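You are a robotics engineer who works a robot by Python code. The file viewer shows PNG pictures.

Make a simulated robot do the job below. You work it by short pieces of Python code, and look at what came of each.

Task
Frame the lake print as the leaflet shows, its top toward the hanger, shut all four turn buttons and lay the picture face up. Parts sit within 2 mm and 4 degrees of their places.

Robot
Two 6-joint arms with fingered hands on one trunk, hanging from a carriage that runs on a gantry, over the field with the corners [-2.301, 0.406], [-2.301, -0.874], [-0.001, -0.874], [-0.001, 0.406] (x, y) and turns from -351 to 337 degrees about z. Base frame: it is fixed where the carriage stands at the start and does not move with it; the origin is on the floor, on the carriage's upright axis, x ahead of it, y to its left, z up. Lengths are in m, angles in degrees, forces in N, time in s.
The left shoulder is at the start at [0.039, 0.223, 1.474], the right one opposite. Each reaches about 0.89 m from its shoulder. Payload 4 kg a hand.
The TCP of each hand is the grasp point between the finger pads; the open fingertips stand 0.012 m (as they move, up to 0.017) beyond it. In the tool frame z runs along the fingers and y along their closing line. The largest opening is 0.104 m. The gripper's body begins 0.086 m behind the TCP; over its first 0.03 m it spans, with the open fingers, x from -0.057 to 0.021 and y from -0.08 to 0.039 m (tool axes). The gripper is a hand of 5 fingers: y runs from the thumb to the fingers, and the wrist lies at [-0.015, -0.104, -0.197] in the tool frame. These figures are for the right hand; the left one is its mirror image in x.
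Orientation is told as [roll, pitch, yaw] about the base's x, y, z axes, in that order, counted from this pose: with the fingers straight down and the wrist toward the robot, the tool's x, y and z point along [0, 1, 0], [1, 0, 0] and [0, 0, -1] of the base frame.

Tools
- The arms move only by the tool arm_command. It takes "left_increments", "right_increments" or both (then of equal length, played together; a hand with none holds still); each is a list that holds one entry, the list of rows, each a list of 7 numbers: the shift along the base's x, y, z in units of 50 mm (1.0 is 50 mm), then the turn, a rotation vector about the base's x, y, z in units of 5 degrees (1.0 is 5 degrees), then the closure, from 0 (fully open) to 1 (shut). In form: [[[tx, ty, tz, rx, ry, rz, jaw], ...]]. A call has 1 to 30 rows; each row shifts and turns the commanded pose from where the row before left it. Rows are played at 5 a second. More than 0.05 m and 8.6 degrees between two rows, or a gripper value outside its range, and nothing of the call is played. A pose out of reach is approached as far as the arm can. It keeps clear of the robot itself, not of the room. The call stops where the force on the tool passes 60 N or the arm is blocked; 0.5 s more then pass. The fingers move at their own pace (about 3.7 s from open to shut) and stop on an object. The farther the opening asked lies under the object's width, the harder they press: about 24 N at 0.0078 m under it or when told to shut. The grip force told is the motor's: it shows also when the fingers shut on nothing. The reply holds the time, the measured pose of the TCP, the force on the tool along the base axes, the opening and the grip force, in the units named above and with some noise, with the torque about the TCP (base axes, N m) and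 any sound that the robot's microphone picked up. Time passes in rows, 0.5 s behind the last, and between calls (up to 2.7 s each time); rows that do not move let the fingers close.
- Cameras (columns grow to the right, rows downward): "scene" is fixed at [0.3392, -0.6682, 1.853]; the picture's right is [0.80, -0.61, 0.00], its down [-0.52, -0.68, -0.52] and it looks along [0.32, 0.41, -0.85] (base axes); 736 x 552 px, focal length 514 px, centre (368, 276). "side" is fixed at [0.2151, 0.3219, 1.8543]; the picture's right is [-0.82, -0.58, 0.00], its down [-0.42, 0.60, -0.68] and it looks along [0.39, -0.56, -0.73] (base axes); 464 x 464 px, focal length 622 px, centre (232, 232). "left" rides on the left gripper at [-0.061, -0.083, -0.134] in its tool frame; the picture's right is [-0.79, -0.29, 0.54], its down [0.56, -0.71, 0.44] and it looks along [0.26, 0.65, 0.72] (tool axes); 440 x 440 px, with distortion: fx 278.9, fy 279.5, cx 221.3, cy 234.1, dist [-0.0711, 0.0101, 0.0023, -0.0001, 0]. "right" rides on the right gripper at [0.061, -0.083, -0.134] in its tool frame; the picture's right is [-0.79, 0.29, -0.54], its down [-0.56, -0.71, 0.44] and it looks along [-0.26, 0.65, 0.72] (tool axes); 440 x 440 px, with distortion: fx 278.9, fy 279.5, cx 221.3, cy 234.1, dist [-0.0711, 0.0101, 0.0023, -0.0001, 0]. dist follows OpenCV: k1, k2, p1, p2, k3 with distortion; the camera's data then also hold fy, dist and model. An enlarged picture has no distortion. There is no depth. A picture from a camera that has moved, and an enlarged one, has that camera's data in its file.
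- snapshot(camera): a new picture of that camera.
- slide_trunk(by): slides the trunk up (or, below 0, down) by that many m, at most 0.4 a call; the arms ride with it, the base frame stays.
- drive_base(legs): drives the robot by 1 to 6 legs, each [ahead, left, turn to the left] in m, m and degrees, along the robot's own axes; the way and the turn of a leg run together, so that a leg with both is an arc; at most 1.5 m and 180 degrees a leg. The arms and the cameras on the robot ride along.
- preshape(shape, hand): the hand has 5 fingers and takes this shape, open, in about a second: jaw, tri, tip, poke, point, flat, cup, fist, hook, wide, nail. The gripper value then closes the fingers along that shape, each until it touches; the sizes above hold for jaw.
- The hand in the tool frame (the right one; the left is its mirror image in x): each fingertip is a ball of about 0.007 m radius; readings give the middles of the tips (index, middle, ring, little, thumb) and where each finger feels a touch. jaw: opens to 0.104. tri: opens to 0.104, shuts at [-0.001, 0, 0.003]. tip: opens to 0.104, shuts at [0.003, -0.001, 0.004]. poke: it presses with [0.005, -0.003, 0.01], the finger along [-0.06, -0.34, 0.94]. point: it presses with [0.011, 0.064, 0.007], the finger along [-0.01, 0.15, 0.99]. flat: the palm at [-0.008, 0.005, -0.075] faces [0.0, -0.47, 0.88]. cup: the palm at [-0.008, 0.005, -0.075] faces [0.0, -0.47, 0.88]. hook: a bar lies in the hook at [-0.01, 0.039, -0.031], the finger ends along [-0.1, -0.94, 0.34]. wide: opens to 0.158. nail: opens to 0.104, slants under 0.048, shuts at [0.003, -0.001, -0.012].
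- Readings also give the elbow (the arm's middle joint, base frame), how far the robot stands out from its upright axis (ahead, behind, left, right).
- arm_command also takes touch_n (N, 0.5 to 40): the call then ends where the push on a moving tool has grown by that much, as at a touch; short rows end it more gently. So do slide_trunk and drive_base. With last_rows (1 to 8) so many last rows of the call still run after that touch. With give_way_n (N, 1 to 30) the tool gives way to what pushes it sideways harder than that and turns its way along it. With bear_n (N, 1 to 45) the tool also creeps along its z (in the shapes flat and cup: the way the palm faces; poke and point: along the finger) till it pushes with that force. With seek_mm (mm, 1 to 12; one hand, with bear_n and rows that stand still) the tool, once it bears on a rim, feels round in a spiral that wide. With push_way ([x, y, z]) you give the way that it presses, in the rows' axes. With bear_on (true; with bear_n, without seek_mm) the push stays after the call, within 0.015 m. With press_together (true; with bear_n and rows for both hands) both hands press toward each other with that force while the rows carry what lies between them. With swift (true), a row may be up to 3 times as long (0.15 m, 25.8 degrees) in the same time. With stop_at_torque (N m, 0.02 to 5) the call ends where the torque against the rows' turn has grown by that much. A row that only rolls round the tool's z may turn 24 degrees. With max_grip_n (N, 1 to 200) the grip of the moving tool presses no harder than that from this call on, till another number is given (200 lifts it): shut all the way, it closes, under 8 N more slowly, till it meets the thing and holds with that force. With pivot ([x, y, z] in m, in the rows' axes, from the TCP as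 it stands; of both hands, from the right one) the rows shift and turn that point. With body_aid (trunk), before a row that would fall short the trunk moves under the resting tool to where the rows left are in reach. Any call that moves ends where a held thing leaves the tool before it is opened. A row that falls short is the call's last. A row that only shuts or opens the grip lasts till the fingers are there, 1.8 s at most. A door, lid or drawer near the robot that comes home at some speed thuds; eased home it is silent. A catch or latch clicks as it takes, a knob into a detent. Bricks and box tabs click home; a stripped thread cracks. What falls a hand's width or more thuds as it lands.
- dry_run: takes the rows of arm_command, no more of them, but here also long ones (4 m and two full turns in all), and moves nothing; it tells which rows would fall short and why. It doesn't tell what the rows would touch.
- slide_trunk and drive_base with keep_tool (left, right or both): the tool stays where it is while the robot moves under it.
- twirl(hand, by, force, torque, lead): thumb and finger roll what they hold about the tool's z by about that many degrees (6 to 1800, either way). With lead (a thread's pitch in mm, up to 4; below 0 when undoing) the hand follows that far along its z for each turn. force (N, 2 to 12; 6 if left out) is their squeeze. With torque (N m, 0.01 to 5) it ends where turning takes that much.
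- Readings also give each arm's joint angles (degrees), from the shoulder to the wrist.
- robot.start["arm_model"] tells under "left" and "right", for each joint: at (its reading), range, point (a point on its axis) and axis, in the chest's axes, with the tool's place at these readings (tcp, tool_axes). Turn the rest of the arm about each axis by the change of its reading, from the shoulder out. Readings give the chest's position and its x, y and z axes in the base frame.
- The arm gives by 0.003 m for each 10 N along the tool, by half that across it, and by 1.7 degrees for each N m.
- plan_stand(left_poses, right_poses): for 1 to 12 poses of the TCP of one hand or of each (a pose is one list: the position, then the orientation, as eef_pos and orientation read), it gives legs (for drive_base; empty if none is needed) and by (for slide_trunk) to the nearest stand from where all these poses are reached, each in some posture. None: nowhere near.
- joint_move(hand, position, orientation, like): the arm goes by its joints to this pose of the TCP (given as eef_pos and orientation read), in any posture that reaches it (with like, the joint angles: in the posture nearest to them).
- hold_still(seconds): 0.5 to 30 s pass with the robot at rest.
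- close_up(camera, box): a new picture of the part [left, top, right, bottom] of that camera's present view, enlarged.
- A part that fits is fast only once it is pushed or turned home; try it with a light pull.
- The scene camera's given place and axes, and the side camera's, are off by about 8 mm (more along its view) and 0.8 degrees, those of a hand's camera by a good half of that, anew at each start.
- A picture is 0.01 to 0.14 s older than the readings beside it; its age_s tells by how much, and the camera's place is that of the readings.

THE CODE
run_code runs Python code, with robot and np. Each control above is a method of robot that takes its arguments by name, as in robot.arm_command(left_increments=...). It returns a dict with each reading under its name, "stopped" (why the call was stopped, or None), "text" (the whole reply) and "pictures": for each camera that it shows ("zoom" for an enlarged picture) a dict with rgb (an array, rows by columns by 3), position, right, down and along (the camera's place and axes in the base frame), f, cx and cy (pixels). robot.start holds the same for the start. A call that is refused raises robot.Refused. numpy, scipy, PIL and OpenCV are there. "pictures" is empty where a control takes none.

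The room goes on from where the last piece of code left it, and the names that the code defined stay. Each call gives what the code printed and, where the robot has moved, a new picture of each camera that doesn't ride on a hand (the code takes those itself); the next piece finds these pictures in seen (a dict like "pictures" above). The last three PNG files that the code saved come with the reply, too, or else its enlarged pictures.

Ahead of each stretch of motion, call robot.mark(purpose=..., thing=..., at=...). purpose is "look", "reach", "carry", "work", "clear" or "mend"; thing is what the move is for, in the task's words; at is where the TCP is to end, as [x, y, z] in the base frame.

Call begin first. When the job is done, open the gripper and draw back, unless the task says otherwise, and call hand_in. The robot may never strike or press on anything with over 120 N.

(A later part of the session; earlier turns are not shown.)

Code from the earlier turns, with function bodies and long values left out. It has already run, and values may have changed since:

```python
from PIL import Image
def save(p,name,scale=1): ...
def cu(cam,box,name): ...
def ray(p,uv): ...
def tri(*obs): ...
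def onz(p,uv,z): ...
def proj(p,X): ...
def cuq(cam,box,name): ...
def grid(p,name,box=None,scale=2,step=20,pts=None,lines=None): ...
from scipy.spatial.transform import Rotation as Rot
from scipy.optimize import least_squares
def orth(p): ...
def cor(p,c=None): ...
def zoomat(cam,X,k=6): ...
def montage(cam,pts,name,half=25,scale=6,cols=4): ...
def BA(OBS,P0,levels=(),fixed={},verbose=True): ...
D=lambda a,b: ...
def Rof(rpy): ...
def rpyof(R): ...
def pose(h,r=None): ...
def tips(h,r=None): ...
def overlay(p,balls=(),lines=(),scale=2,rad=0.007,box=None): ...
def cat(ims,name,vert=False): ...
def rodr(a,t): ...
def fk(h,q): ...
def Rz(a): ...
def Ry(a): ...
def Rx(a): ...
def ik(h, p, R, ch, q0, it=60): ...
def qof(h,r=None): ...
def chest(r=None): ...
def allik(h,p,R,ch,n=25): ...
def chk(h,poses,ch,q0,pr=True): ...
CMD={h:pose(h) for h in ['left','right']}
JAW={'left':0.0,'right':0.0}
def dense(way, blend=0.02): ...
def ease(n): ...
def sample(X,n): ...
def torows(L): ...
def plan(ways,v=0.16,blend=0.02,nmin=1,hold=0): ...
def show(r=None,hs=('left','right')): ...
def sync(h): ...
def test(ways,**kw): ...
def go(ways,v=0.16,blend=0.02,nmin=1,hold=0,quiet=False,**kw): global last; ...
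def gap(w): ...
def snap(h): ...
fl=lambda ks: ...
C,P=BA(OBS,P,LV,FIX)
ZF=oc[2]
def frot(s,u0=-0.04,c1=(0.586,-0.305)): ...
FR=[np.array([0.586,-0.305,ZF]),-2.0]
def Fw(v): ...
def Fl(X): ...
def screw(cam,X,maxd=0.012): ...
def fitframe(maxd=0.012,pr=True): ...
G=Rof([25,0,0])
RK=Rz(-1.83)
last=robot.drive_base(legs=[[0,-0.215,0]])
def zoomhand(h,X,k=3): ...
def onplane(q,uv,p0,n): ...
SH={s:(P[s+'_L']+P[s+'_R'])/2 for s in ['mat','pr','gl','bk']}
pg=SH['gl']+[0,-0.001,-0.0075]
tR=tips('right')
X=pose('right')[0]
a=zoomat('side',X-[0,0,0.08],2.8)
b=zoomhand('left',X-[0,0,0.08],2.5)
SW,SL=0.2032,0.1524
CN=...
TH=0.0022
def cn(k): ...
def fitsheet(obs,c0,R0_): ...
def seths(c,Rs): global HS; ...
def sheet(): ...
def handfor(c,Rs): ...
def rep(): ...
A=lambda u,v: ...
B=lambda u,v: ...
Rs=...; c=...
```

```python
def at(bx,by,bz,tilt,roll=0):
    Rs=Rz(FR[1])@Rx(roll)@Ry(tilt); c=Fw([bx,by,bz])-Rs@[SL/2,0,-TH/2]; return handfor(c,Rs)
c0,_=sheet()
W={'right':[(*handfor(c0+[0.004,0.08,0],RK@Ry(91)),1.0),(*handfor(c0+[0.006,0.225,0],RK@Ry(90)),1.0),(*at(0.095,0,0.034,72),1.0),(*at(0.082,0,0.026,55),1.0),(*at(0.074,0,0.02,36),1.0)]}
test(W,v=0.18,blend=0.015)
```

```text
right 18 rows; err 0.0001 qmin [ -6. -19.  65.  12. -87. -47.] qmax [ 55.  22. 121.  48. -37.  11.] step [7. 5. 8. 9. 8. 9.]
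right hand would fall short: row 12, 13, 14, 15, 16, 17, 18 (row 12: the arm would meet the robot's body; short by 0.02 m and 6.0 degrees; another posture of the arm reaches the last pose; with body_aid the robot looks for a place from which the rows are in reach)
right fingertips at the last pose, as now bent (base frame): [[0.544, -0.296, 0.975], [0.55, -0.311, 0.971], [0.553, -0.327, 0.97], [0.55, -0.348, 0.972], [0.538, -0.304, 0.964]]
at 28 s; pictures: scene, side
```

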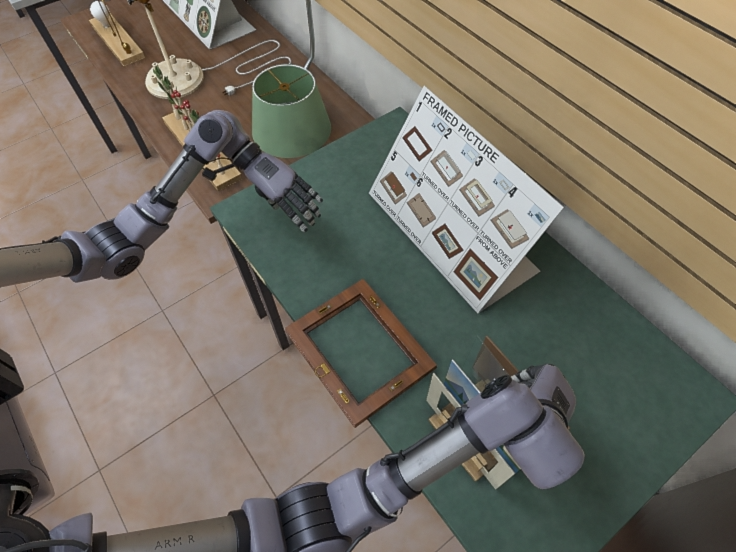

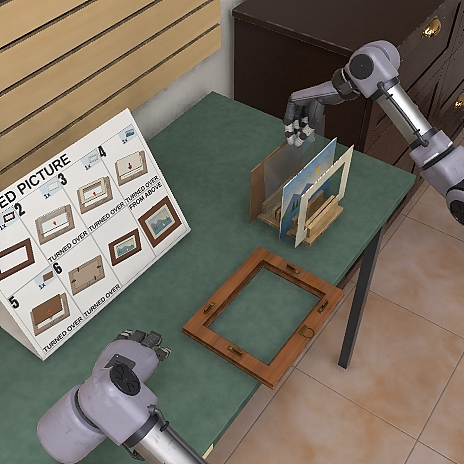

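```python
def dry(h,L,dch=(0,0,0,0),full=False):
    # poses as seen from a chest shifted by dch
    ch=chest(); o=np.array(ch[:3]); Rd=Rz(-dch[3])
    L2=[(o+Rd@(np.array(p)-o-np.array(dch[:3])),Rd@R,JAW[h]) for p,R in L]
    t=robot.dry_run(**{h+'_increments':[torows([(*CMD[h],JAW[h])]+L2)]})['text'].split('\n')[0]
    q=qof(h);Q=[]
    for p,R,j in L2:
        q,e,pts=ik(h,p,R,ch,q);Q.append(q.round(0))
    return t,np.array(Q)
path=[handfor(c0+[0.006,0.225,0],RK@Ry(90)),at(0.095,0,0.034,72),at(0.082,0,0.026,55),at(0.078,0,0.02,45),at(0.074,0,0.015,35),at(0.074,0,0.005,25),at(0.074,0,0.0,20),at(0.076,0,-0.009,18),at(0.076,0,-0.009,14)]
path.append((path[-1][0]+[-0.04,0,0.005],path[-1][1]))
for d in [(0,0,0,0),(0,0.03,0,0),(0,0.05,0,0),(0,0.07,0,0),(0,0.09,0,0),(0,0.03,0.08,0),(0,0.03,-0.08,0),(0,0,0,-10),(0,0,0,-15),(0,-0.03,0,-20)]:
    t,Q=dry('right',path,d); print(d,t[:150]); print('   j2',Q[:,1],'j4',Q[:,3],'j5',Q[:,4])
```

```text
(0, 0, 0, 0) right hand would fall short: row 3, 4, 5, 6, 7, 8, 9, 10 (row 3: the arm would meet the robot's body; short by 0.06 m and 18.0 degrees; another postur
   j2 [ -4. -16. -20. -19. -14.  -4.   1.   3.   4.   4.] j4 [ 20.  11.  18.  30.  52.  93. 122. 133. 143. 144.] j5 [-86. -77. -60. -47. -35. -26. -28. -32. -39. -39.]
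(0, 0.03, 0, 0) right hand would fall short: row 3, 4, 5, 6, 7, 8, 9, 10 (row 3: the arm would meet the robot's body; short by 0.025 m and 7.0 degrees; another postur
   j2 [  0. -10. -12. -11.  -7.   3.   8.   8.   8.   9.] j4 [ 24.  16.  22.  33.  54. 100. 131. 140. 148. 150.] j5 [-86. -78. -59. -46. -32. -23. -27. -32. -40. -39.]
(0, 0.05, 0, 0) every row is in reach
   j2 [ 3. -6. -7. -6. -2.  8. 12. 12. 11. 13.] j4 [ 27.  20.  25.  35.  56. 107. 138. 145. 152. 155.] j5 [-87. -78. -59. -44. -30. -22. -27. -33. -40. -40.]
(0, 0.07, 0, 0) every row is in reach
   j2 [ 6. -2. -2. -1.  3. 13. 16. 15. 14. 16.] j4 [ 29.  23.  28.  37.  58. 116. 144. 150. 155. 159.] j5 [-86. -78. -57. -42. -28. -20. -28. -33. -41. -40.]
(0, 0.09, 0, 0) every row is in reach
   j2 [ 8.  2.  3.  4.  8. 19. 19. 18. 17. 19.] j4 [ 32.  27.  31.  40.  61. 127. 150. 154. 159. 163.] j5 [-86. -77. -56. -40. -26. -19. -29. -34. -42. -42.]
(0, 0.03, 0.08, 0) every row is in reach
   j2 [  0.  -9. -10.  -7.  -1.   7.   7.   7.   7.   7.] j4 [ 25.  19.  29.  46.  79. 135. 147. 151. 154. 155.] j5 [-77. -66. -47. -35. -25. -31. -41. -47. -55. -54.]
(0, 0.03, -0.08, 0) right hand would fall short: row 3, 4, 5, 6, 7, 8, 9, 10 (row 3: the arm would meet the robot's body; short by 0.017 m and 5.0 degrees; another postur
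   j2 [  0. -11. -15. -15. -12.  -5.   1.   5.   9.  11.] j4 [ 24.  14.  17.  24.  38.  66.  90. 108. 133. 137.] j5 [-94. -88. -72. -59. -44. -29. -24. -23. -26. -25.]
(0, 0, 0, -10) right hand would fall short: row 2, 3, 4, 5, 6, 7, 8, 9, 10 (row 2: the arm would meet the robot's body; short by 0.046 m and 10.0 degrees; another po
   j2 [-15. -23. -23. -23. -23. -15. -11.  -9.  -7.  -7.] j4 [ 16.   7.  18.  32.  53.  84. 103. 113. 124. 122.] j5 [-80. -75. -63. -54. -45. -39. -39. -41. -46. -46.]
(0, 0, 0, -15) right hand would fall short: row 2, 3, 4, 5, 6, 7, 8, 9, 10 (row 2: the arm would meet the robot's body; short by 0.064 m and 13.0 degrees; another po
   j2 [-20. -23. -23. -23. -23. -20. -16. -14. -11. -12.] j4 [ 15.   6.  17.  32.  53.  81.  98. 106. 117. 115.] j5 [-76. -75. -65. -57. -50. -44. -44. -46. -49. -50.]
(0, -0.03, 0, -20) right hand would fall short: row 1, 2, 3, 4, 5, 6, 7, 8, 9, 10 (row 1: joint 2 at its end (1 is at the shoulder); short by 0.054 m and 2.0 degrees; no
   j2 [-23. -23. -23. -23. -23. -23. -23. -22. -19. -20.] j4 [ 12.  -1.  10.  27.  48.  76.  91.  99. 109. 105.] j5 [-70. -76. -70. -63. -56. -50. -50. -50. -53. -55.]
at 28 s; pictures: scene, side
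```

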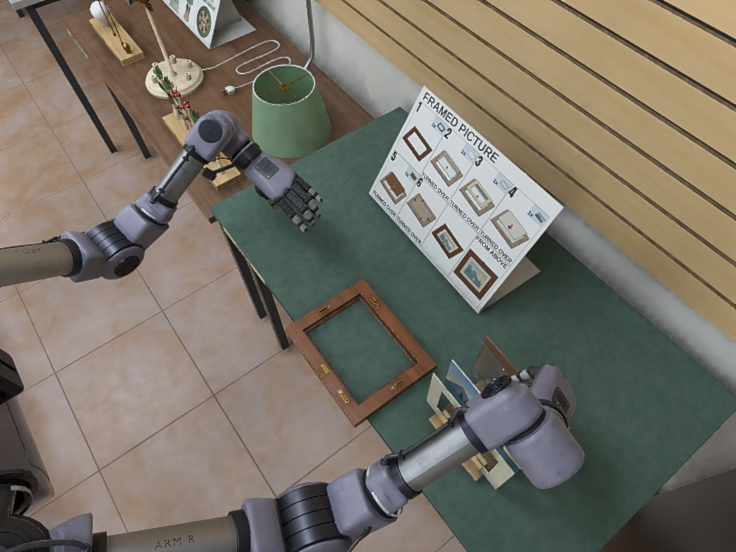

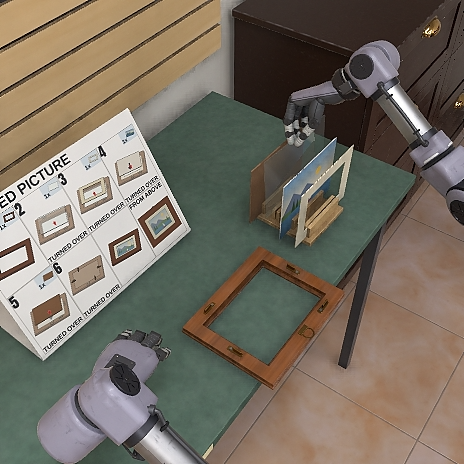

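```python
W={'right':[(*handfor(c0+[0.004,0.08,0],RK@Ry(91)),1.0),(*handfor(c0+[0.006,0.228,0],RK@Ry(90)),1.0),(*at(0.108,-0.048,0.038,70),1.0),(*at(0.095,-0.045,0.042,45),1.0)]}
Ls,rows=plan(W,v=0.18,blend=0.012)
t,Q=dry('right',[l[:2] for l in Ls['right'][1:]]+[at(0.085,-0.03,0.035,35),at(0.074,0,0.015,24),at(0.074,0,0.0,20),at(0.076,0,-0.009,14)]); print(t,Q[:,1])
if t.startswith('every'):
    go(W,v=0.18,blend=0.012)
def lookall(k=2.6):
    global V
    c,Rs=sheet(); L=[[c+Rs@CN[k_] for k_ in ['TL','TR','BR','BL','TL']]]
    V=dict(scene=zoomat('scene',c,k*1.35),side=zoomat('side',c,k),left=zoomhand('left',c,k))
    pts=[c+Rs@CN[k_] for k_ in CN]
    overlay(V['scene'],pts,rad=0.001).save('a.png'); cat([overlay(V['side'],pts,rad=0.001),overlay(V['left'],pts,rad=0.001)],'b.png')
lookall()
```

```text
every row is in reach [21. 19. 17. 13.  9.  5.  0. -4. -5. -6. -6. -7. -8. -8. -8. -8. -8. -4.  1.  4.]
t 31.8 stopped: None chest [-0.0014, -0.2162, 1.2696] []
right [0.5745, -0.3486, 1.0101] [19.0, -48.1, 9.0] F [0.0, 0.2, -2.0] M [0.01, 0.08, -0.02] gap 0.0 grip 17.9 q [4.7, -7.7, 0.0, 121.1, 31.8, -47.3, -19.9] {'right_touch': [[0.007, 0.0038, 0.003], [-0.0087, 0.0002, 0.0014], [-0.0245, -0.0035, -0.0017], [-0.0417, -0.0025, -0.0144], [-0.0001, -0.0018, 0.0038]]}
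at 32 s; pictures: scene, side, a.png, b.png
```

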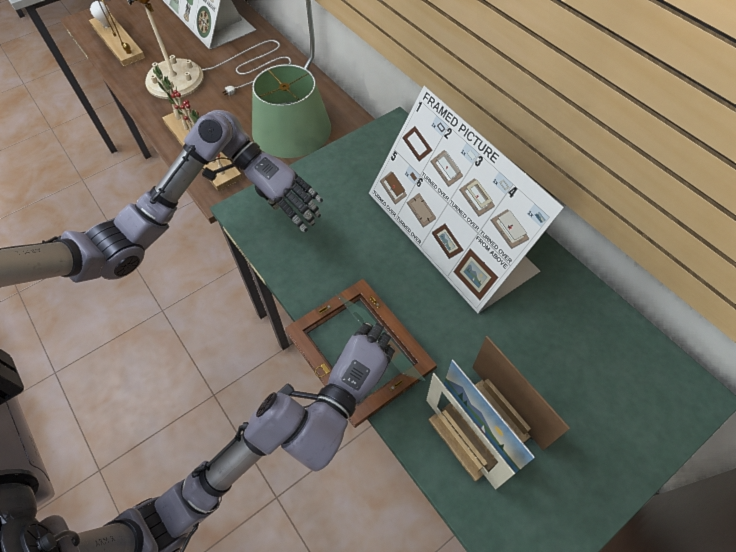

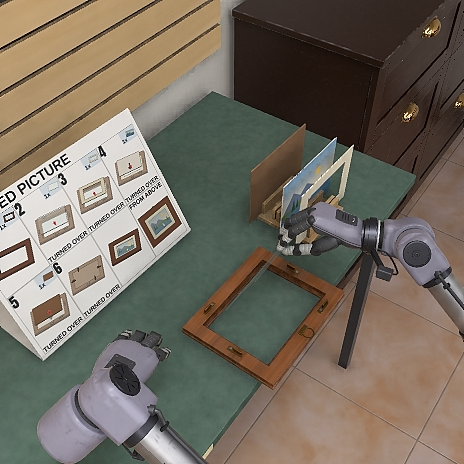

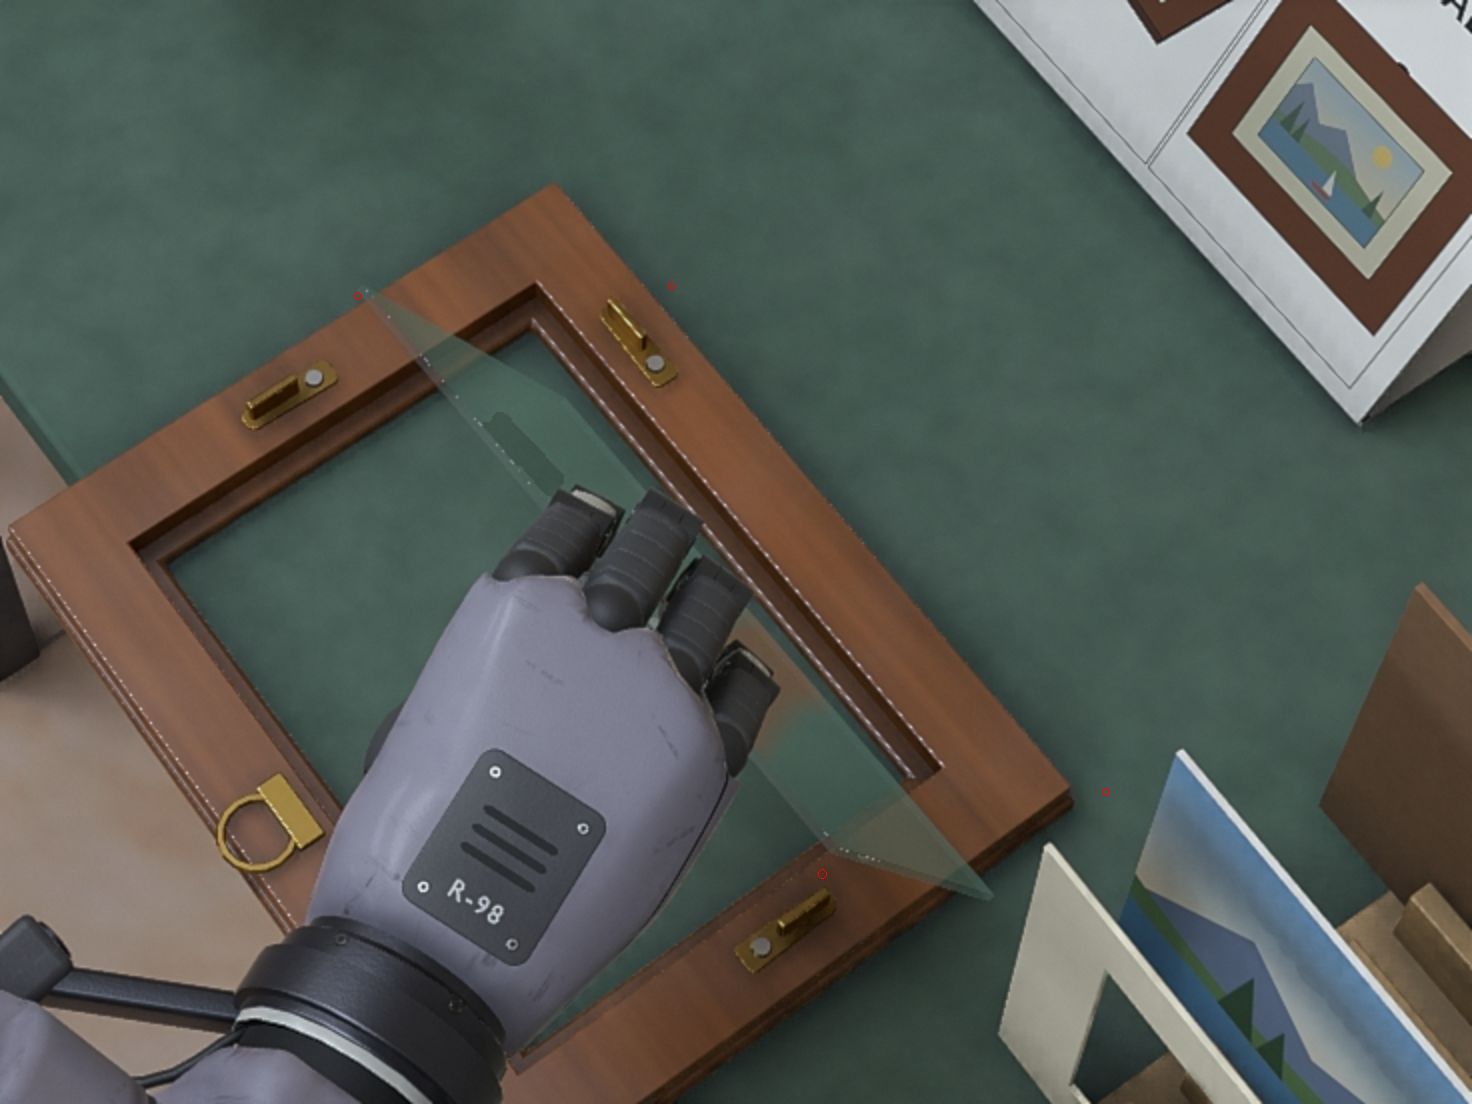

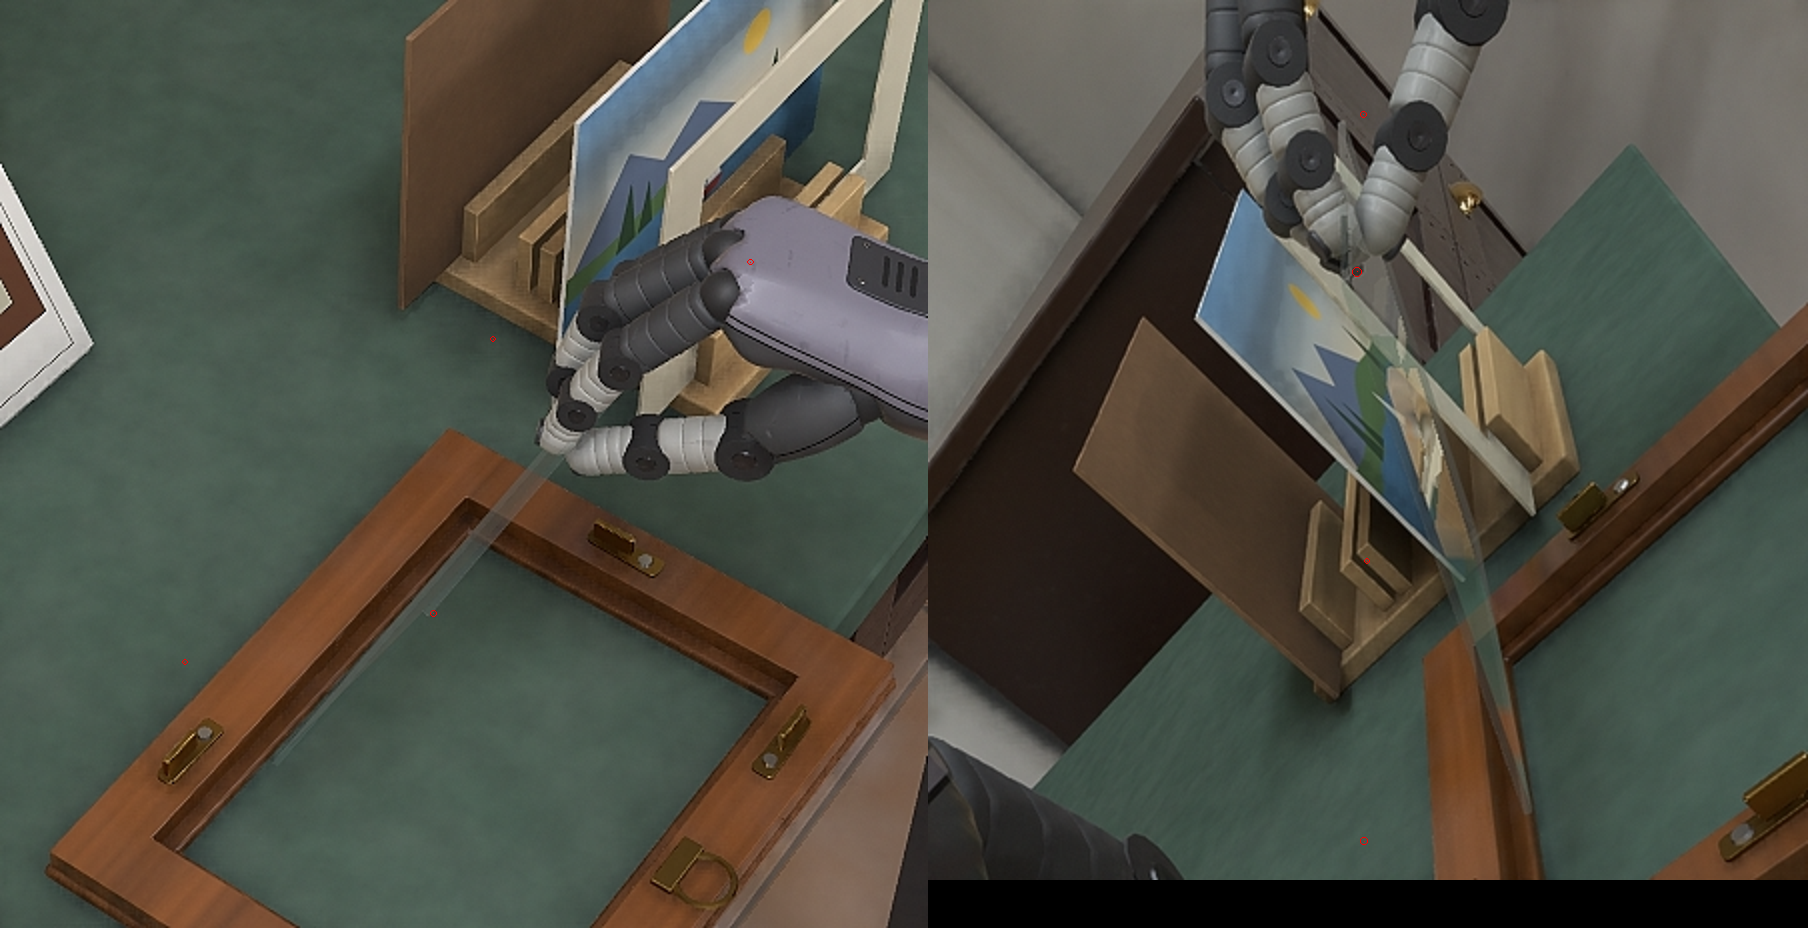

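```python
def clicks(scene={},side={},left={}):
    obs=[(k,V['scene'],np.array(v)/2) for k,v in scene.items()]+[(k,V['side'],np.array(v)/2) for k,v in side.items()]+[(k,V['left'],(np.array(v)-[928,0])/2) for k,v in left.items()]
    seths(*fitsheet(obs,*sheet())); rep()
clicks(dict(TL=(365,288),BL=(562,399),BR=(991,897),TR=(835,848)),dict(BL=(275,763)),dict(BL=(1529,813),TR=(1341,122)))
print(last['right_fingertips'])
```

```text
res mm [-1.  -0.9  0.1  0.1  0.3  0.5  0.7  0.5 -0.4  0.2  0.3  0.2  0.1 -0.3]
TL [ 0.5738 -0.2467  1.0179] in frame (underside) mm [-10.7  58.1 151.7]
TR [ 0.5748 -0.4499  1.0207] in frame (underside) mm [  -7.3 -145.1  154.5]
BL [ 0.6381 -0.2482  0.8798] in frame (underside) mm [53.7 57.2 13.6]
BR [ 0.6391 -0.4514  0.8825] in frame (underside) mm [  57.  -145.9   16.3]
roll,tilt,yaw [-0.78 65.04  0.93] TCP in sheet [-0.0673 -0.0016 -0.0041]
rel to nominal [ 5.7 23.7  0.1]
[[0.006, 0.0081, 0.0053], [-0.0098, 0.0053, 0.003], [-0.0261, 0.0032, -0.0001], [-0.0444, 0.0014, -0.013], [0.0014, -0.0047, 0.0016]]
at 32 s; pictures: none, as the robot has not moved
```

```python
robot.mark(purpose='reach',thing='glass pane',at=[0.65,-0.275,0.87])
last=robot.preshape(shape='poke',hand='left'); show(); print(last['left_fingertips'])
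TIP=np.array([-0.005,-0.003,0.01])
path=[at(0.076,0,0.0,50),at(0.09,0,0.01,40),at(0.08,0,0.0,30),at(0.076,0,-0.009,20),at(0.076,0,-0.009,14)]
HS0=(np.array(HS[0]),HS[1].copy())
for d in [(0,0.045,0,0)]:
    ch=np.array(chest())+d
    for y in [-0.285,-0.27,-0.25]:
      for lean,pit,yaw in [(-10,-15,-78),(-10,-25,-80),(-20,-25,-80),(-20,-20,-90),(-10,-35,-80)]:
        R=Ry(lean)@Rof([0,pit,yaw]); p=np.array([0.648,y,0.862])-R@TIP
        q,e,_=ik('left',p,R,ch,qof('left')); print(y,lean,pit,yaw,q.round(0),round(e,4),dry('left',[(p,R)],d)[0][:110])
tL=tips('left'); X=pose('left')[0]+[0,0.03,0.04]
cat([overlay(zoomat('scene',X,6),tL,scale=1.3),overlay(snap('left'),tL,scale=1.7)],'a.png')
```

```text
t 33.4 stopped: None chest [-0.0014, -0.2162, 1.2696] []
left [0.6197, -0.004, 0.975] [10.3, -16.9, -81.0] F [0.5, 0.5, 0.0] M [0.03, -0.02, 0.02] gap 0.0 grip 0.2 q [39.7, 14.0, 0.0, 83.0, 64.5, -96.5, -66.0] {}
right [0.5745, -0.3484, 1.01] [18.6, -48.2, 9.4] F [-0.7, -0.1, -2.0] M [0.01, 0.1, 0.03] gap 0.0 grip 18.0 q [4.7, -7.7, 0.0, 121.1, 31.8, -47.2, -20.3] {'right_touch': [[0.0069, 0.0046, 0.0029], [-0.009, -0.0001, 0.0019], [-0.0253, -0.0028, -0.0026], [-0.0413, -0.0029, -0.0145], [0.0005, -0.0008, 0.0035]]}
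[[-0.0045, -0.0061, 0.0008], [0.0105, -0.0041, -0.0453], [0.0261, -0.0071, -0.0509], [0.0419, -0.0087, -0.055], [-0.0157, 0.0015, -0.0342]]
-0.285 -10 -15 -78 [ 48. -23.  45.  32. -66. -76.] 0.0 left hand would fall short: row 1 (row 1: the arm would meet the robot's body; short by 0.033 m and 0.0 degree
-0.285 -10 -25 -80 [ 48. -18.  43.  48. -66. -86.] 0.0 every row is in reach
-0.285 -20 -25 -80 [ 41. -20.  54.  46. -65. -92.] 0.0 left hand would fall short: row 1 (row 1: the arm would meet the robot's body; short by 0.005 m and 0.0 degree
-0.285 -20 -20 -90 [ 49. -20.  43.  42. -69. -95.] 0.0 every row is in reach
-0.285 -10 -35 -80 [ 51. -14.  34.  65. -65. -97.] 0.0 every row is in reach
-0.27 -10 -15 -78 [ 46. -21.  48.  33. -68. -76.] 0.0 left hand would fall short: row 1 (row 1: the arm would meet the robot's body; short by 0.003 m and 0.0 degree
-0.27 -10 -25 -80 [ 47. -17.  45.  49. -68. -85.] 0.0 every row is in reach
-0.27 -20 -25 -80 [ 40. -18.  56.  47. -66. -92.] 0.0 every row is in reach
-0.27 -20 -20 -90 [ 47. -19.  46.  42. -71. -95.] 0.0 every row is in reach
-0.27 -10 -35 -80 [ 49. -13.  38.  65. -67. -96.] 0.0 every row is in reach
-0.25 -10 -15 -78 [ 45. -20.  52.  34. -70. -76.] 0.0 every row is in reach
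-0.25 -10 -25 -80 [ 46. -15.  49.  49. -70. -85.] 0.0 every row is in reach
-0.25 -20 -25 -80 [ 39. -16.  59.  48. -68. -92.] 0.0001 every row is in reach
-0.25 -20 -20 -90 [ 46. -17.  49.  43. -73. -95.] 0.0 every row is in reach
-0.25 -10 -35 -80 [ 47. -11.  41.  65. -69. -95.] 0.0 every row is in reach
at 33 s; pictures: scene, side, a.png
```

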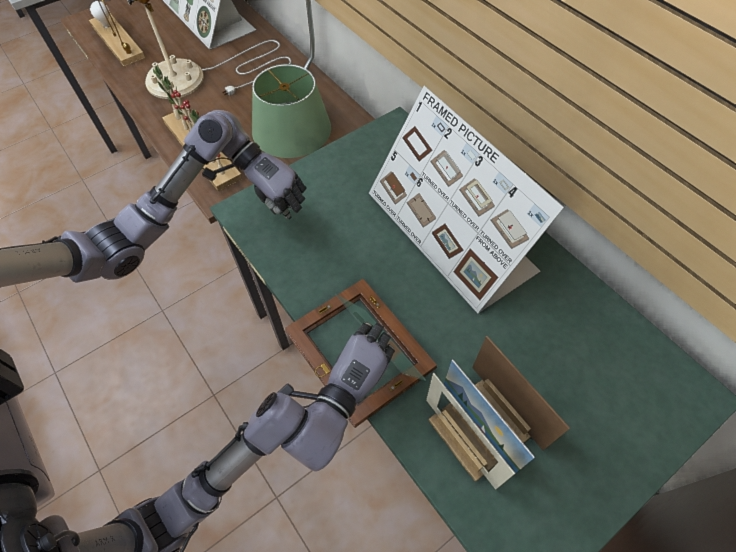

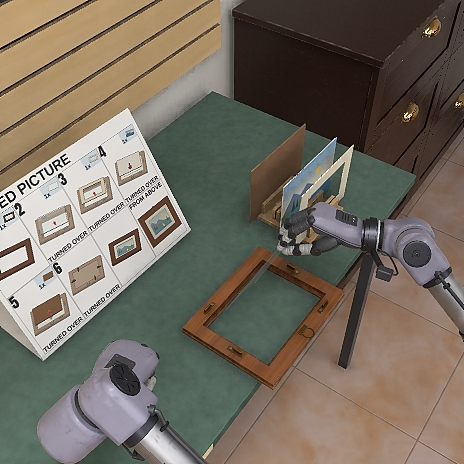

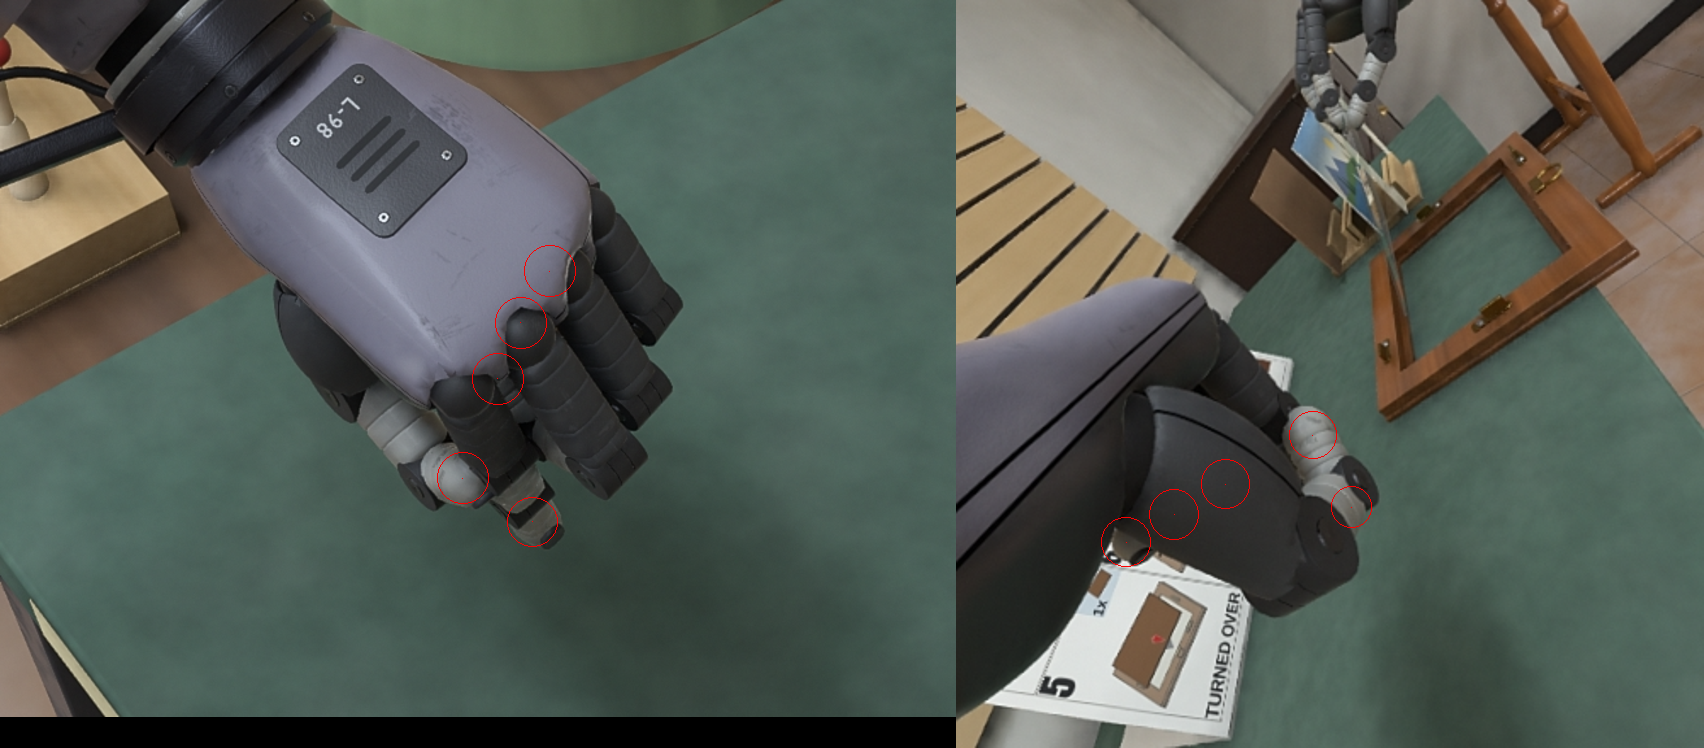

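```python
robot.mark(purpose='carry',thing='glass pane',at=[0.52,-0.305,0.895])
ch0=np.array(last['chest position'])
last=robot.drive_base(legs=[[0,0.044,0]]); show()
d=np.array(last['chest position'])-ch0; print(d)
for h in CMD: CMD[h]=(CMD[h][0]+d,CMD[h][1]); print(pose(h)[0]-CMD[h][0])
go({'right':[(*at(0.071,0,0.005,65),1.0)]},v=0.05)
def corners(cams=('scene','side'),keys=('TL','TR','BL','BR'),half=25,scale=6,name='a.png'):
    global CK,CKH
    c,Rs=sheet(); CK=[];ims=[]
    for cam in cams:
        CK.append(montage(cam,{k:c+Rs@cn(k) for k in keys},'/tmp/m.png',half,scale)); ims.append(Image.open('/tmp/m.png').copy())
    CKH=ims[0].height; return cat(ims,name,vert=True)
def cclick(pts,extra=[]):
    obs=[]
    for x,y,s in pts:
        k,p,uv=CK[int(y//CKH)](x,y%CKH); obs.append((k[:2]+s,p,np.array(uv)))
    seths(*fitsheet(obs+extra,*sheet())); rep()
lookall(); corners(name='c.png',half=30)
```

```text
t 34.9 stopped: None chest [-0.0003, -0.1716, 1.2686] []
left [0.6211, 0.0386, 0.9755] [10.3, -16.9, -81.0] F [0.3, -0.6, 0.8] M [0.0, 0.02, 0.02] gap 0.0 grip 0.0 q [39.7, 14.0, 0.0, 83.0, 64.5, -96.5, -66.0] {}
right [0.5747, -0.3056, 1.0098] [18.6, -48.1, 9.4] F [1.5, 0.0, -2.2] M [0.03, 0.06, -0.01] gap 0.0 grip 17.7 q [4.7, -7.7, 0.0, 121.1, 31.8, -47.2, -20.3] {'right_touch': [[0.0071, 0.0034, 0.0031], [-0.0089, -0.0002, 0.0021], [-0.0253, -0.0026, -0.0024], [-0.0414, -0.0033, -0.0143], [-0.001, -0.0009, 0.0045]]}
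[ 0.0011  0.0446 -0.001 ]
[ 0.0001 -0.0024  0.0014]
[-0.0007 -0.0002  0.0013]
t 35.8 stopped: None chest [-0.0003, -0.1716, 1.2686] []
right [0.5905, -0.3082, 1.0001] [20.0, -48.2, 7.6] F [0.3, -0.8, -1.4] M [0.0, 0.09, 0.02] gap 0.0 grip 18.3 q [6.1, -7.1, 0.0, 117.4, 32.5, -44.4, -20.2] {'right_touch': [[0.0067, 0.0034, 0.0029], [-0.0083, -0.0003, 0.0024], [-0.0248, -0.0036, -0.0006], [-0.0412, -0.003, -0.014], [-0.0008, -0.0012, 0.0032]]}
at 36 s; pictures: scene, side, b.png, m.png, c.png
```

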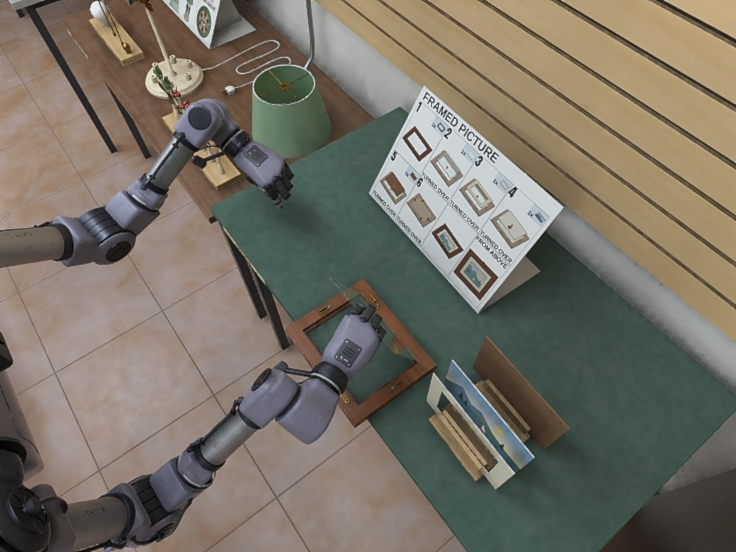

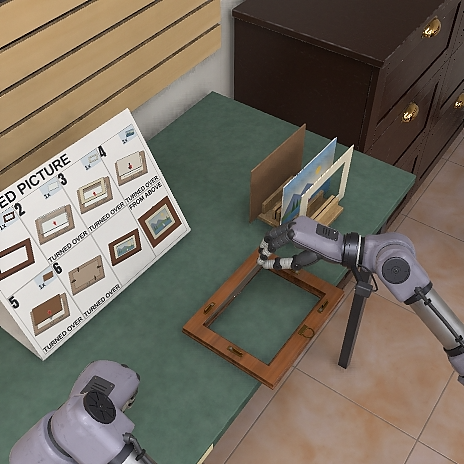

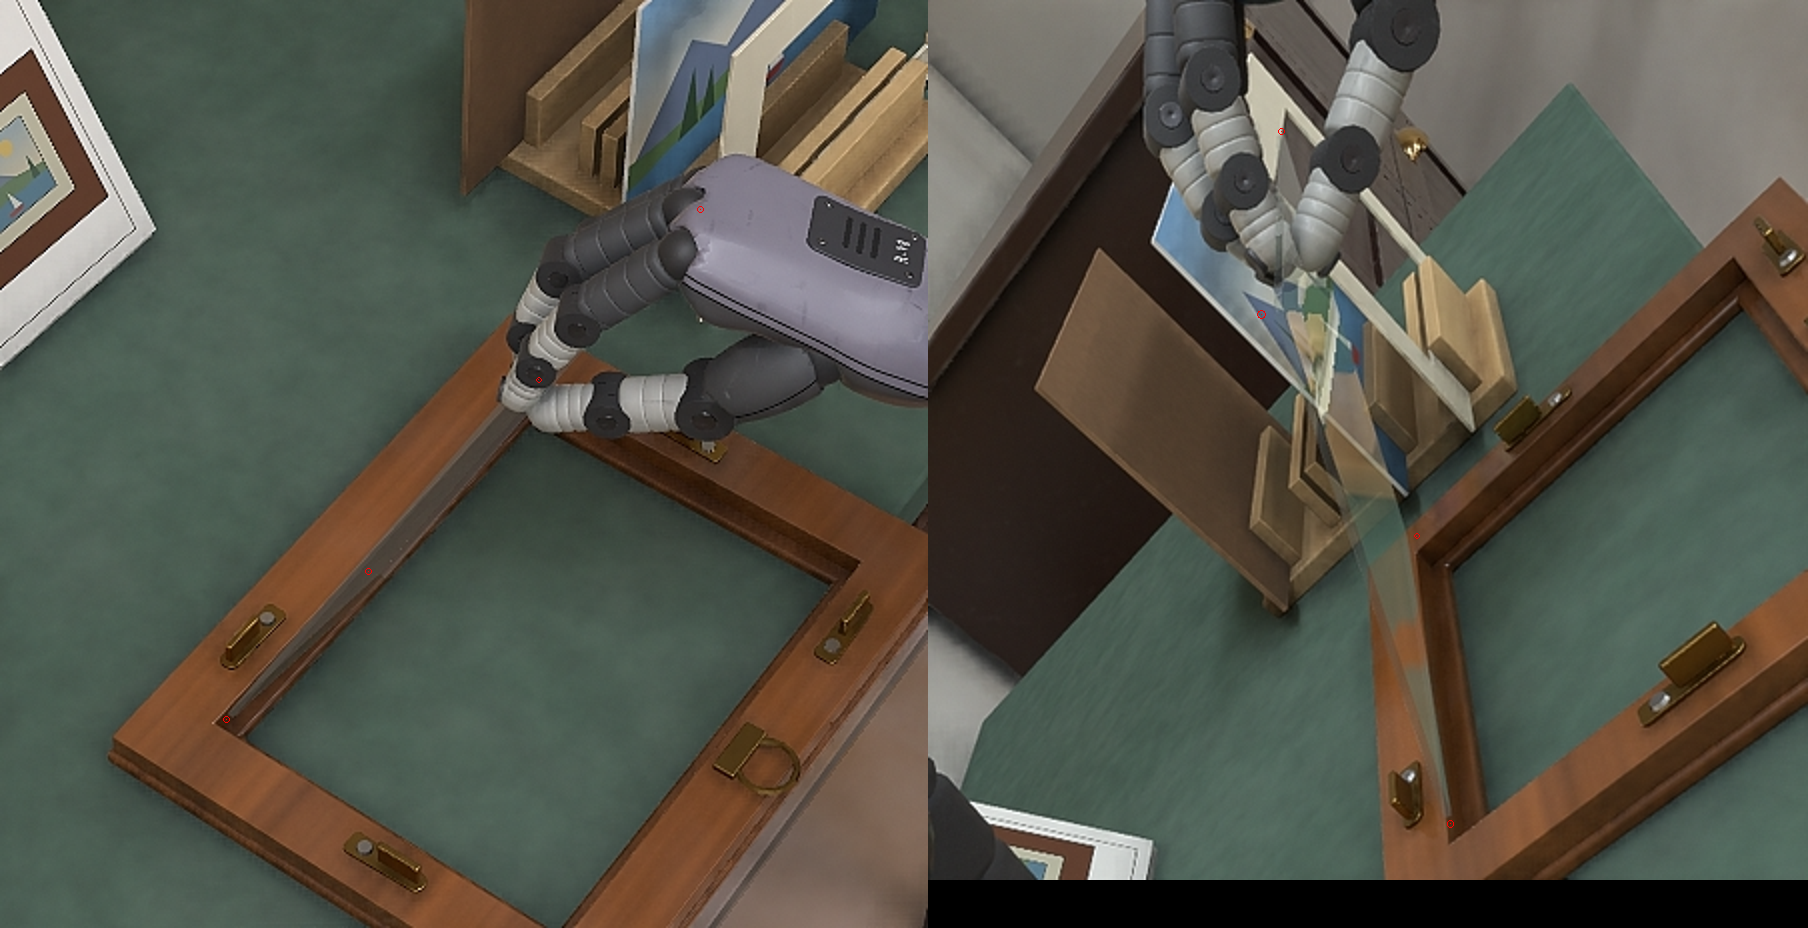

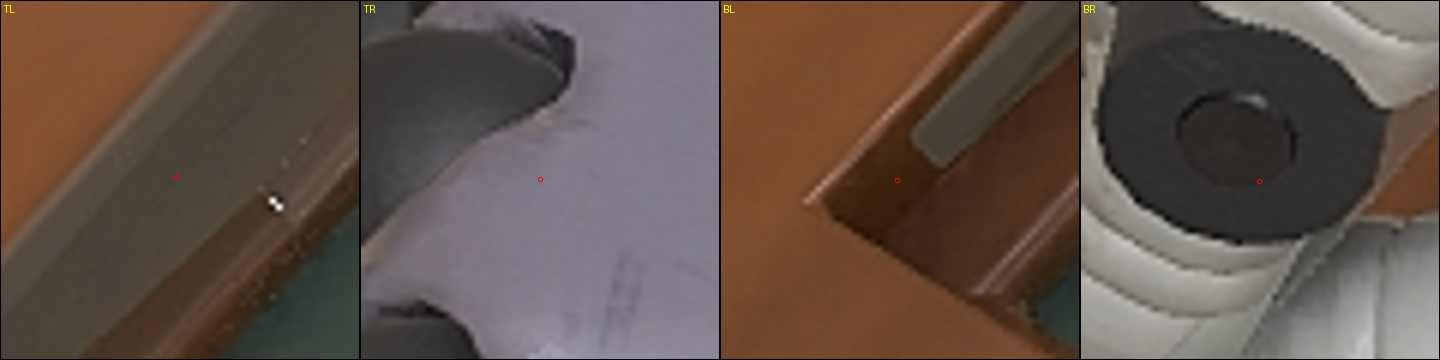

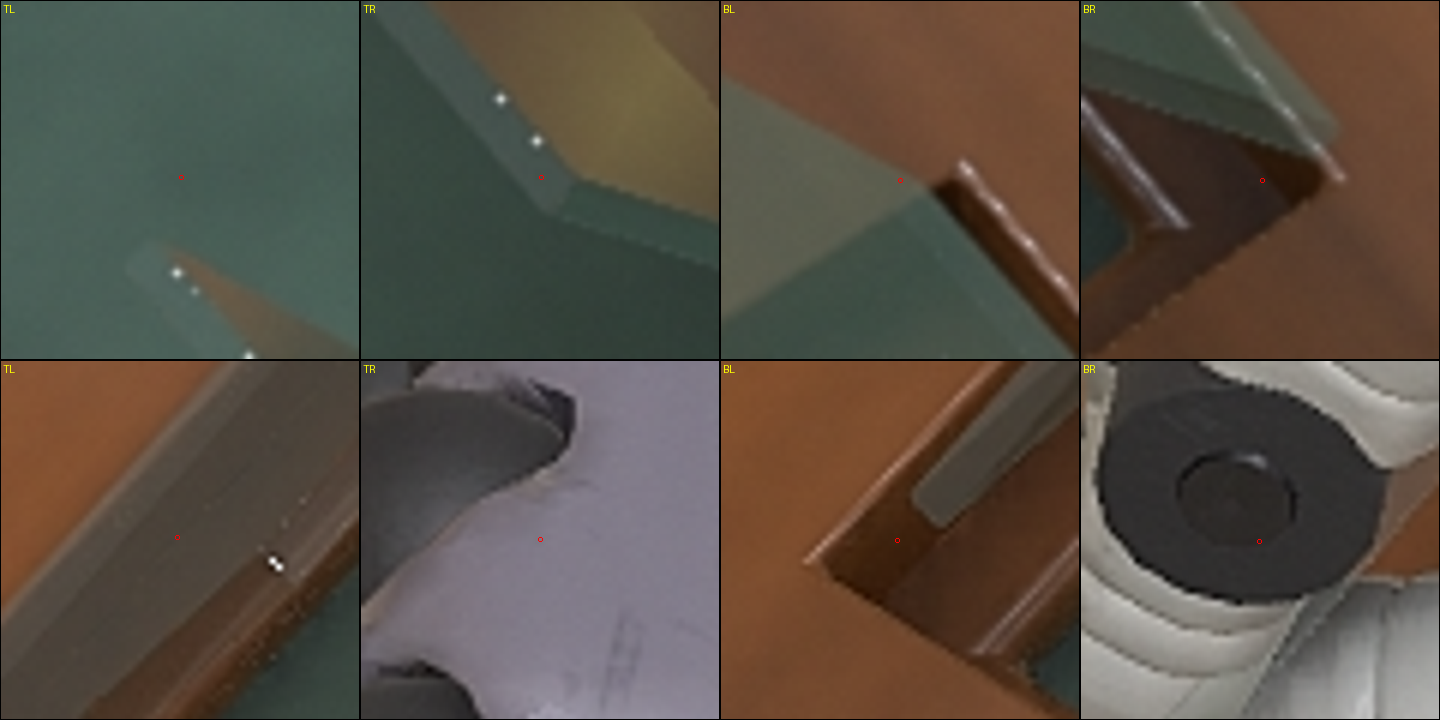

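```python
import io
def corners(cams=('scene','side'),keys=('TL','TR','BL','BR'),half=30,scale=6,name='c.png'):
    global CK,CKH
    c,Rs=sheet(); CK=[];ims=[]
    for cam in cams:
        CK.append(montage(cam,{k:c+Rs@cn(k) for k in keys},'/tmp/m.bmp',half,scale)); ims.append(Image.open('/tmp/m.bmp').copy())
    CKH=ims[0].height; return cat(ims,name,vert=True)
TH=0.0024
cclick([(160,238,'+'),(122,264,'-'),(577,177,'+'),(549,216,'-'),(930,188,'+'),(1342,127,'+'),(1313,158,'-'),(256,548,'+'),(292,583,'-'),(909,498,'+'),(939,532,'-')])
# rabbet depth
k,p_,uv=CK[0](1188,226)
for dz in [0.008,0.009,0.010,0.011]: print(dz,(1000*Fl(onz(cor(p_),uv,ZF-dz))).round(1))
Image.new('RGB',(8,8)).save('a.png')
```

```text
res mm [-0.3 -0.3  0.1 -0.   0.2  0.2 -0.1 -0.1 -0.4 -0.3  0.4  0.4  0.3  0.3 -0.1  0.1 -0.   0.1 -0.1  0.1  0.  -0.1]
TL [ 0.5874 -0.2052  1.0083] in frame (underside) mm [  2.3  99.7 142.1]
TR [ 0.5892 -0.4083  1.0101] in frame (underside) mm [   6.5 -103.4  143.8]
BL [ 0.6555 -0.2057  0.872 ] in frame (underside) mm [70.5 99.9  5.8]
BR [ 0.6573 -0.4089  0.8738] in frame (underside) mm [  74.6 -103.2    7.5]
roll,tilt,yaw [-0.5  63.45  1.17] TCP in sheet [-0.0666  0.0003 -0.0024]
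rel to nominal [ 4.4 22.1  0.3]
0.008 [ 71.  -97.6  -8. ]
0.009 [ 71.3 -97.3  -9. ]
0.01 [ 71.6 -97.1 -10. ]
0.011 [ 71.9 -96.8 -11. ]
at 36 s; pictures: a.png
```

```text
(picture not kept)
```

```python
go({'right':[(*at(0.073,0,0.003,63.4),1.0),(*at(0.073,0,-0.0098,63.4),1.0)]},v=0.025,blend=0.001,touch_n=2.5)
corners()
```

```text
t 37.4 stopped: stopped in row 6 (right hand): the force on the tool changed by as much as was asked; the commanded pose now lies on the row's line, as far along as the tool got chest [-0.0003, -0.1716, 1.2685] []
right [0.5895, -0.3056, 0.9922] [20.6, -48.3, 5.9] F [-0.1, 0.0, -1.7] M [0.02, 0.08, 0.01] gap 0.0 grip 17.7 q [5.0, -8.4, 0.0, 116.5, 31.7, -42.3, -21.0] {'right_touch': [[0.0064, 0.0026, 0.0031], [-0.0095, -0.0003, 0.002], [-0.0255, -0.0033, -0.0004], [-0.0421, -0.0039, -0.0136], [-0.0013, -0.0006, 0.0037]]}
at 37 s; pictures: scene, side, c.png
```

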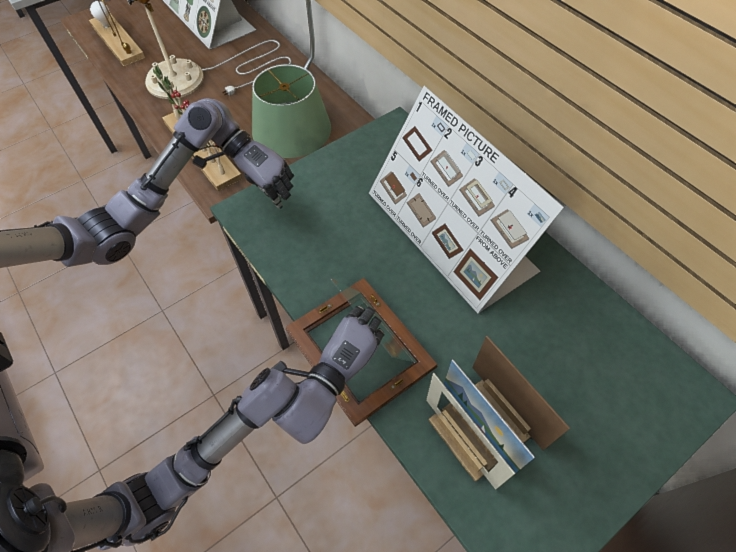

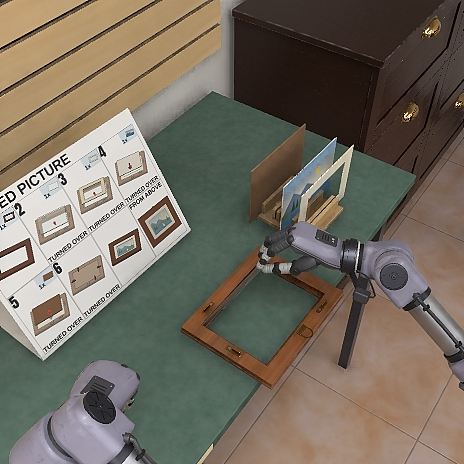

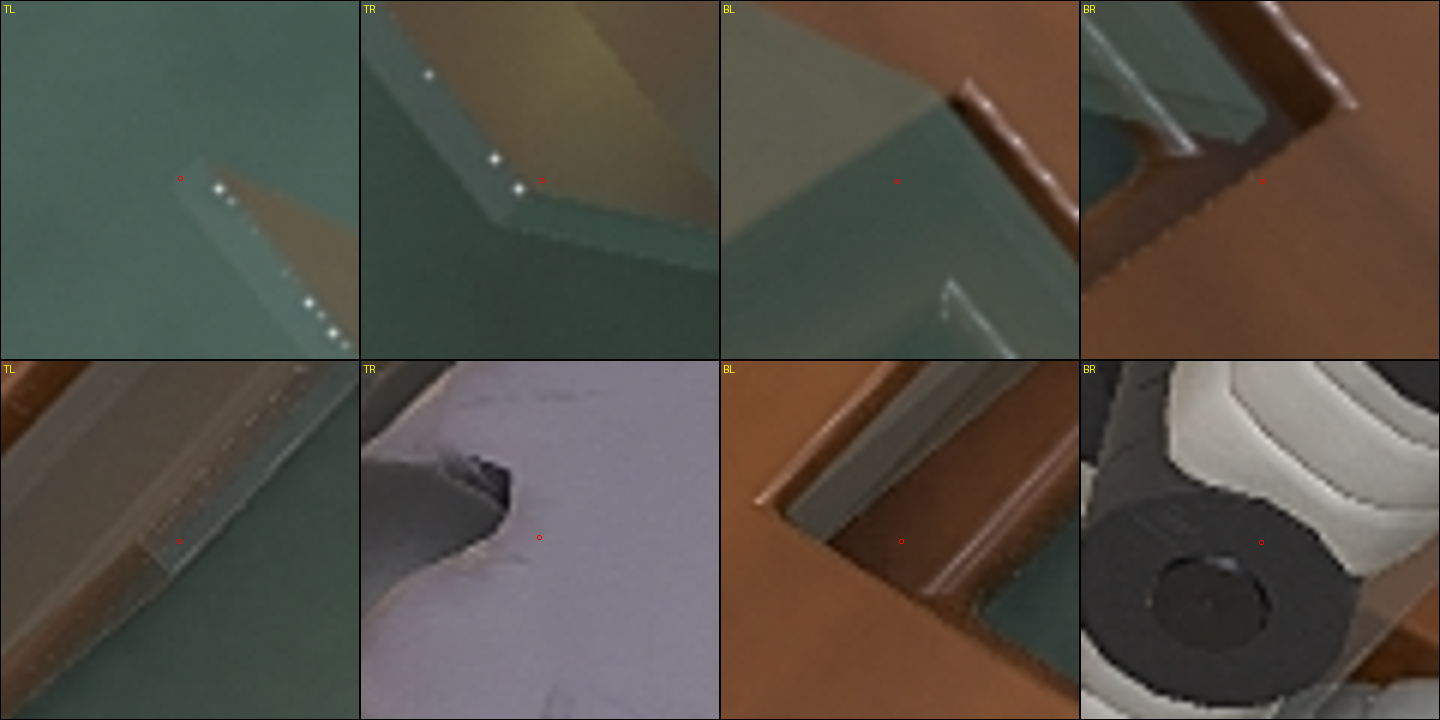

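```python
fitframe()
cclick([(206,156,'+'),(170,182,'-'),(528,192,'+'),(500,228,'-'),(943,94,'+'),(1271,118,'+'),(1243,149,'-'),(137,540,'+'),(171,576,'-'),(783,515,'+')])
corners(half=45,scale=4)
```

```text
frame [array([ 0.5849, -0.3039,  0.8657]), np.float64(-0.801593732014056)] [('left', 'scene', [-0.1, 0.0]), ('left', 'side', [0.1, -0.1]), ('far', 'scene', [0.0, 0.1]), ('right', 'scene', [-0.0, -0.0])]
res mm [-0.3 -0.2  0.   0.   0.2  0.2 -0.1  0.  -0.2 -0.2  0.3  0.2  0.1  0.  -0.2  0.  -0.1  0.   0.1  0. ]
TL [ 0.5896 -0.2033  1.0009] in frame (underside) mm [  2.2 100.7 134.6]
TR [ 0.5855 -0.4064  0.9968] in frame (underside) mm [   1.  -102.4  130.5]
BL [ 0.6607 -0.202   0.8661] in frame (underside) mm [ 73.3 103.   -0.2]
BR [ 0.6566 -0.4052  0.862 ] in frame (underside) mm [  72.1 -100.2   -4.2]
roll,tilt,yaw [ 1.14 62.21 -0.35] TCP in sheet [-0.0694 -0.0008 -0.0013]
rel to nominal [ 5.5 20.6  0.9]
at 37 s; pictures: c.png
```

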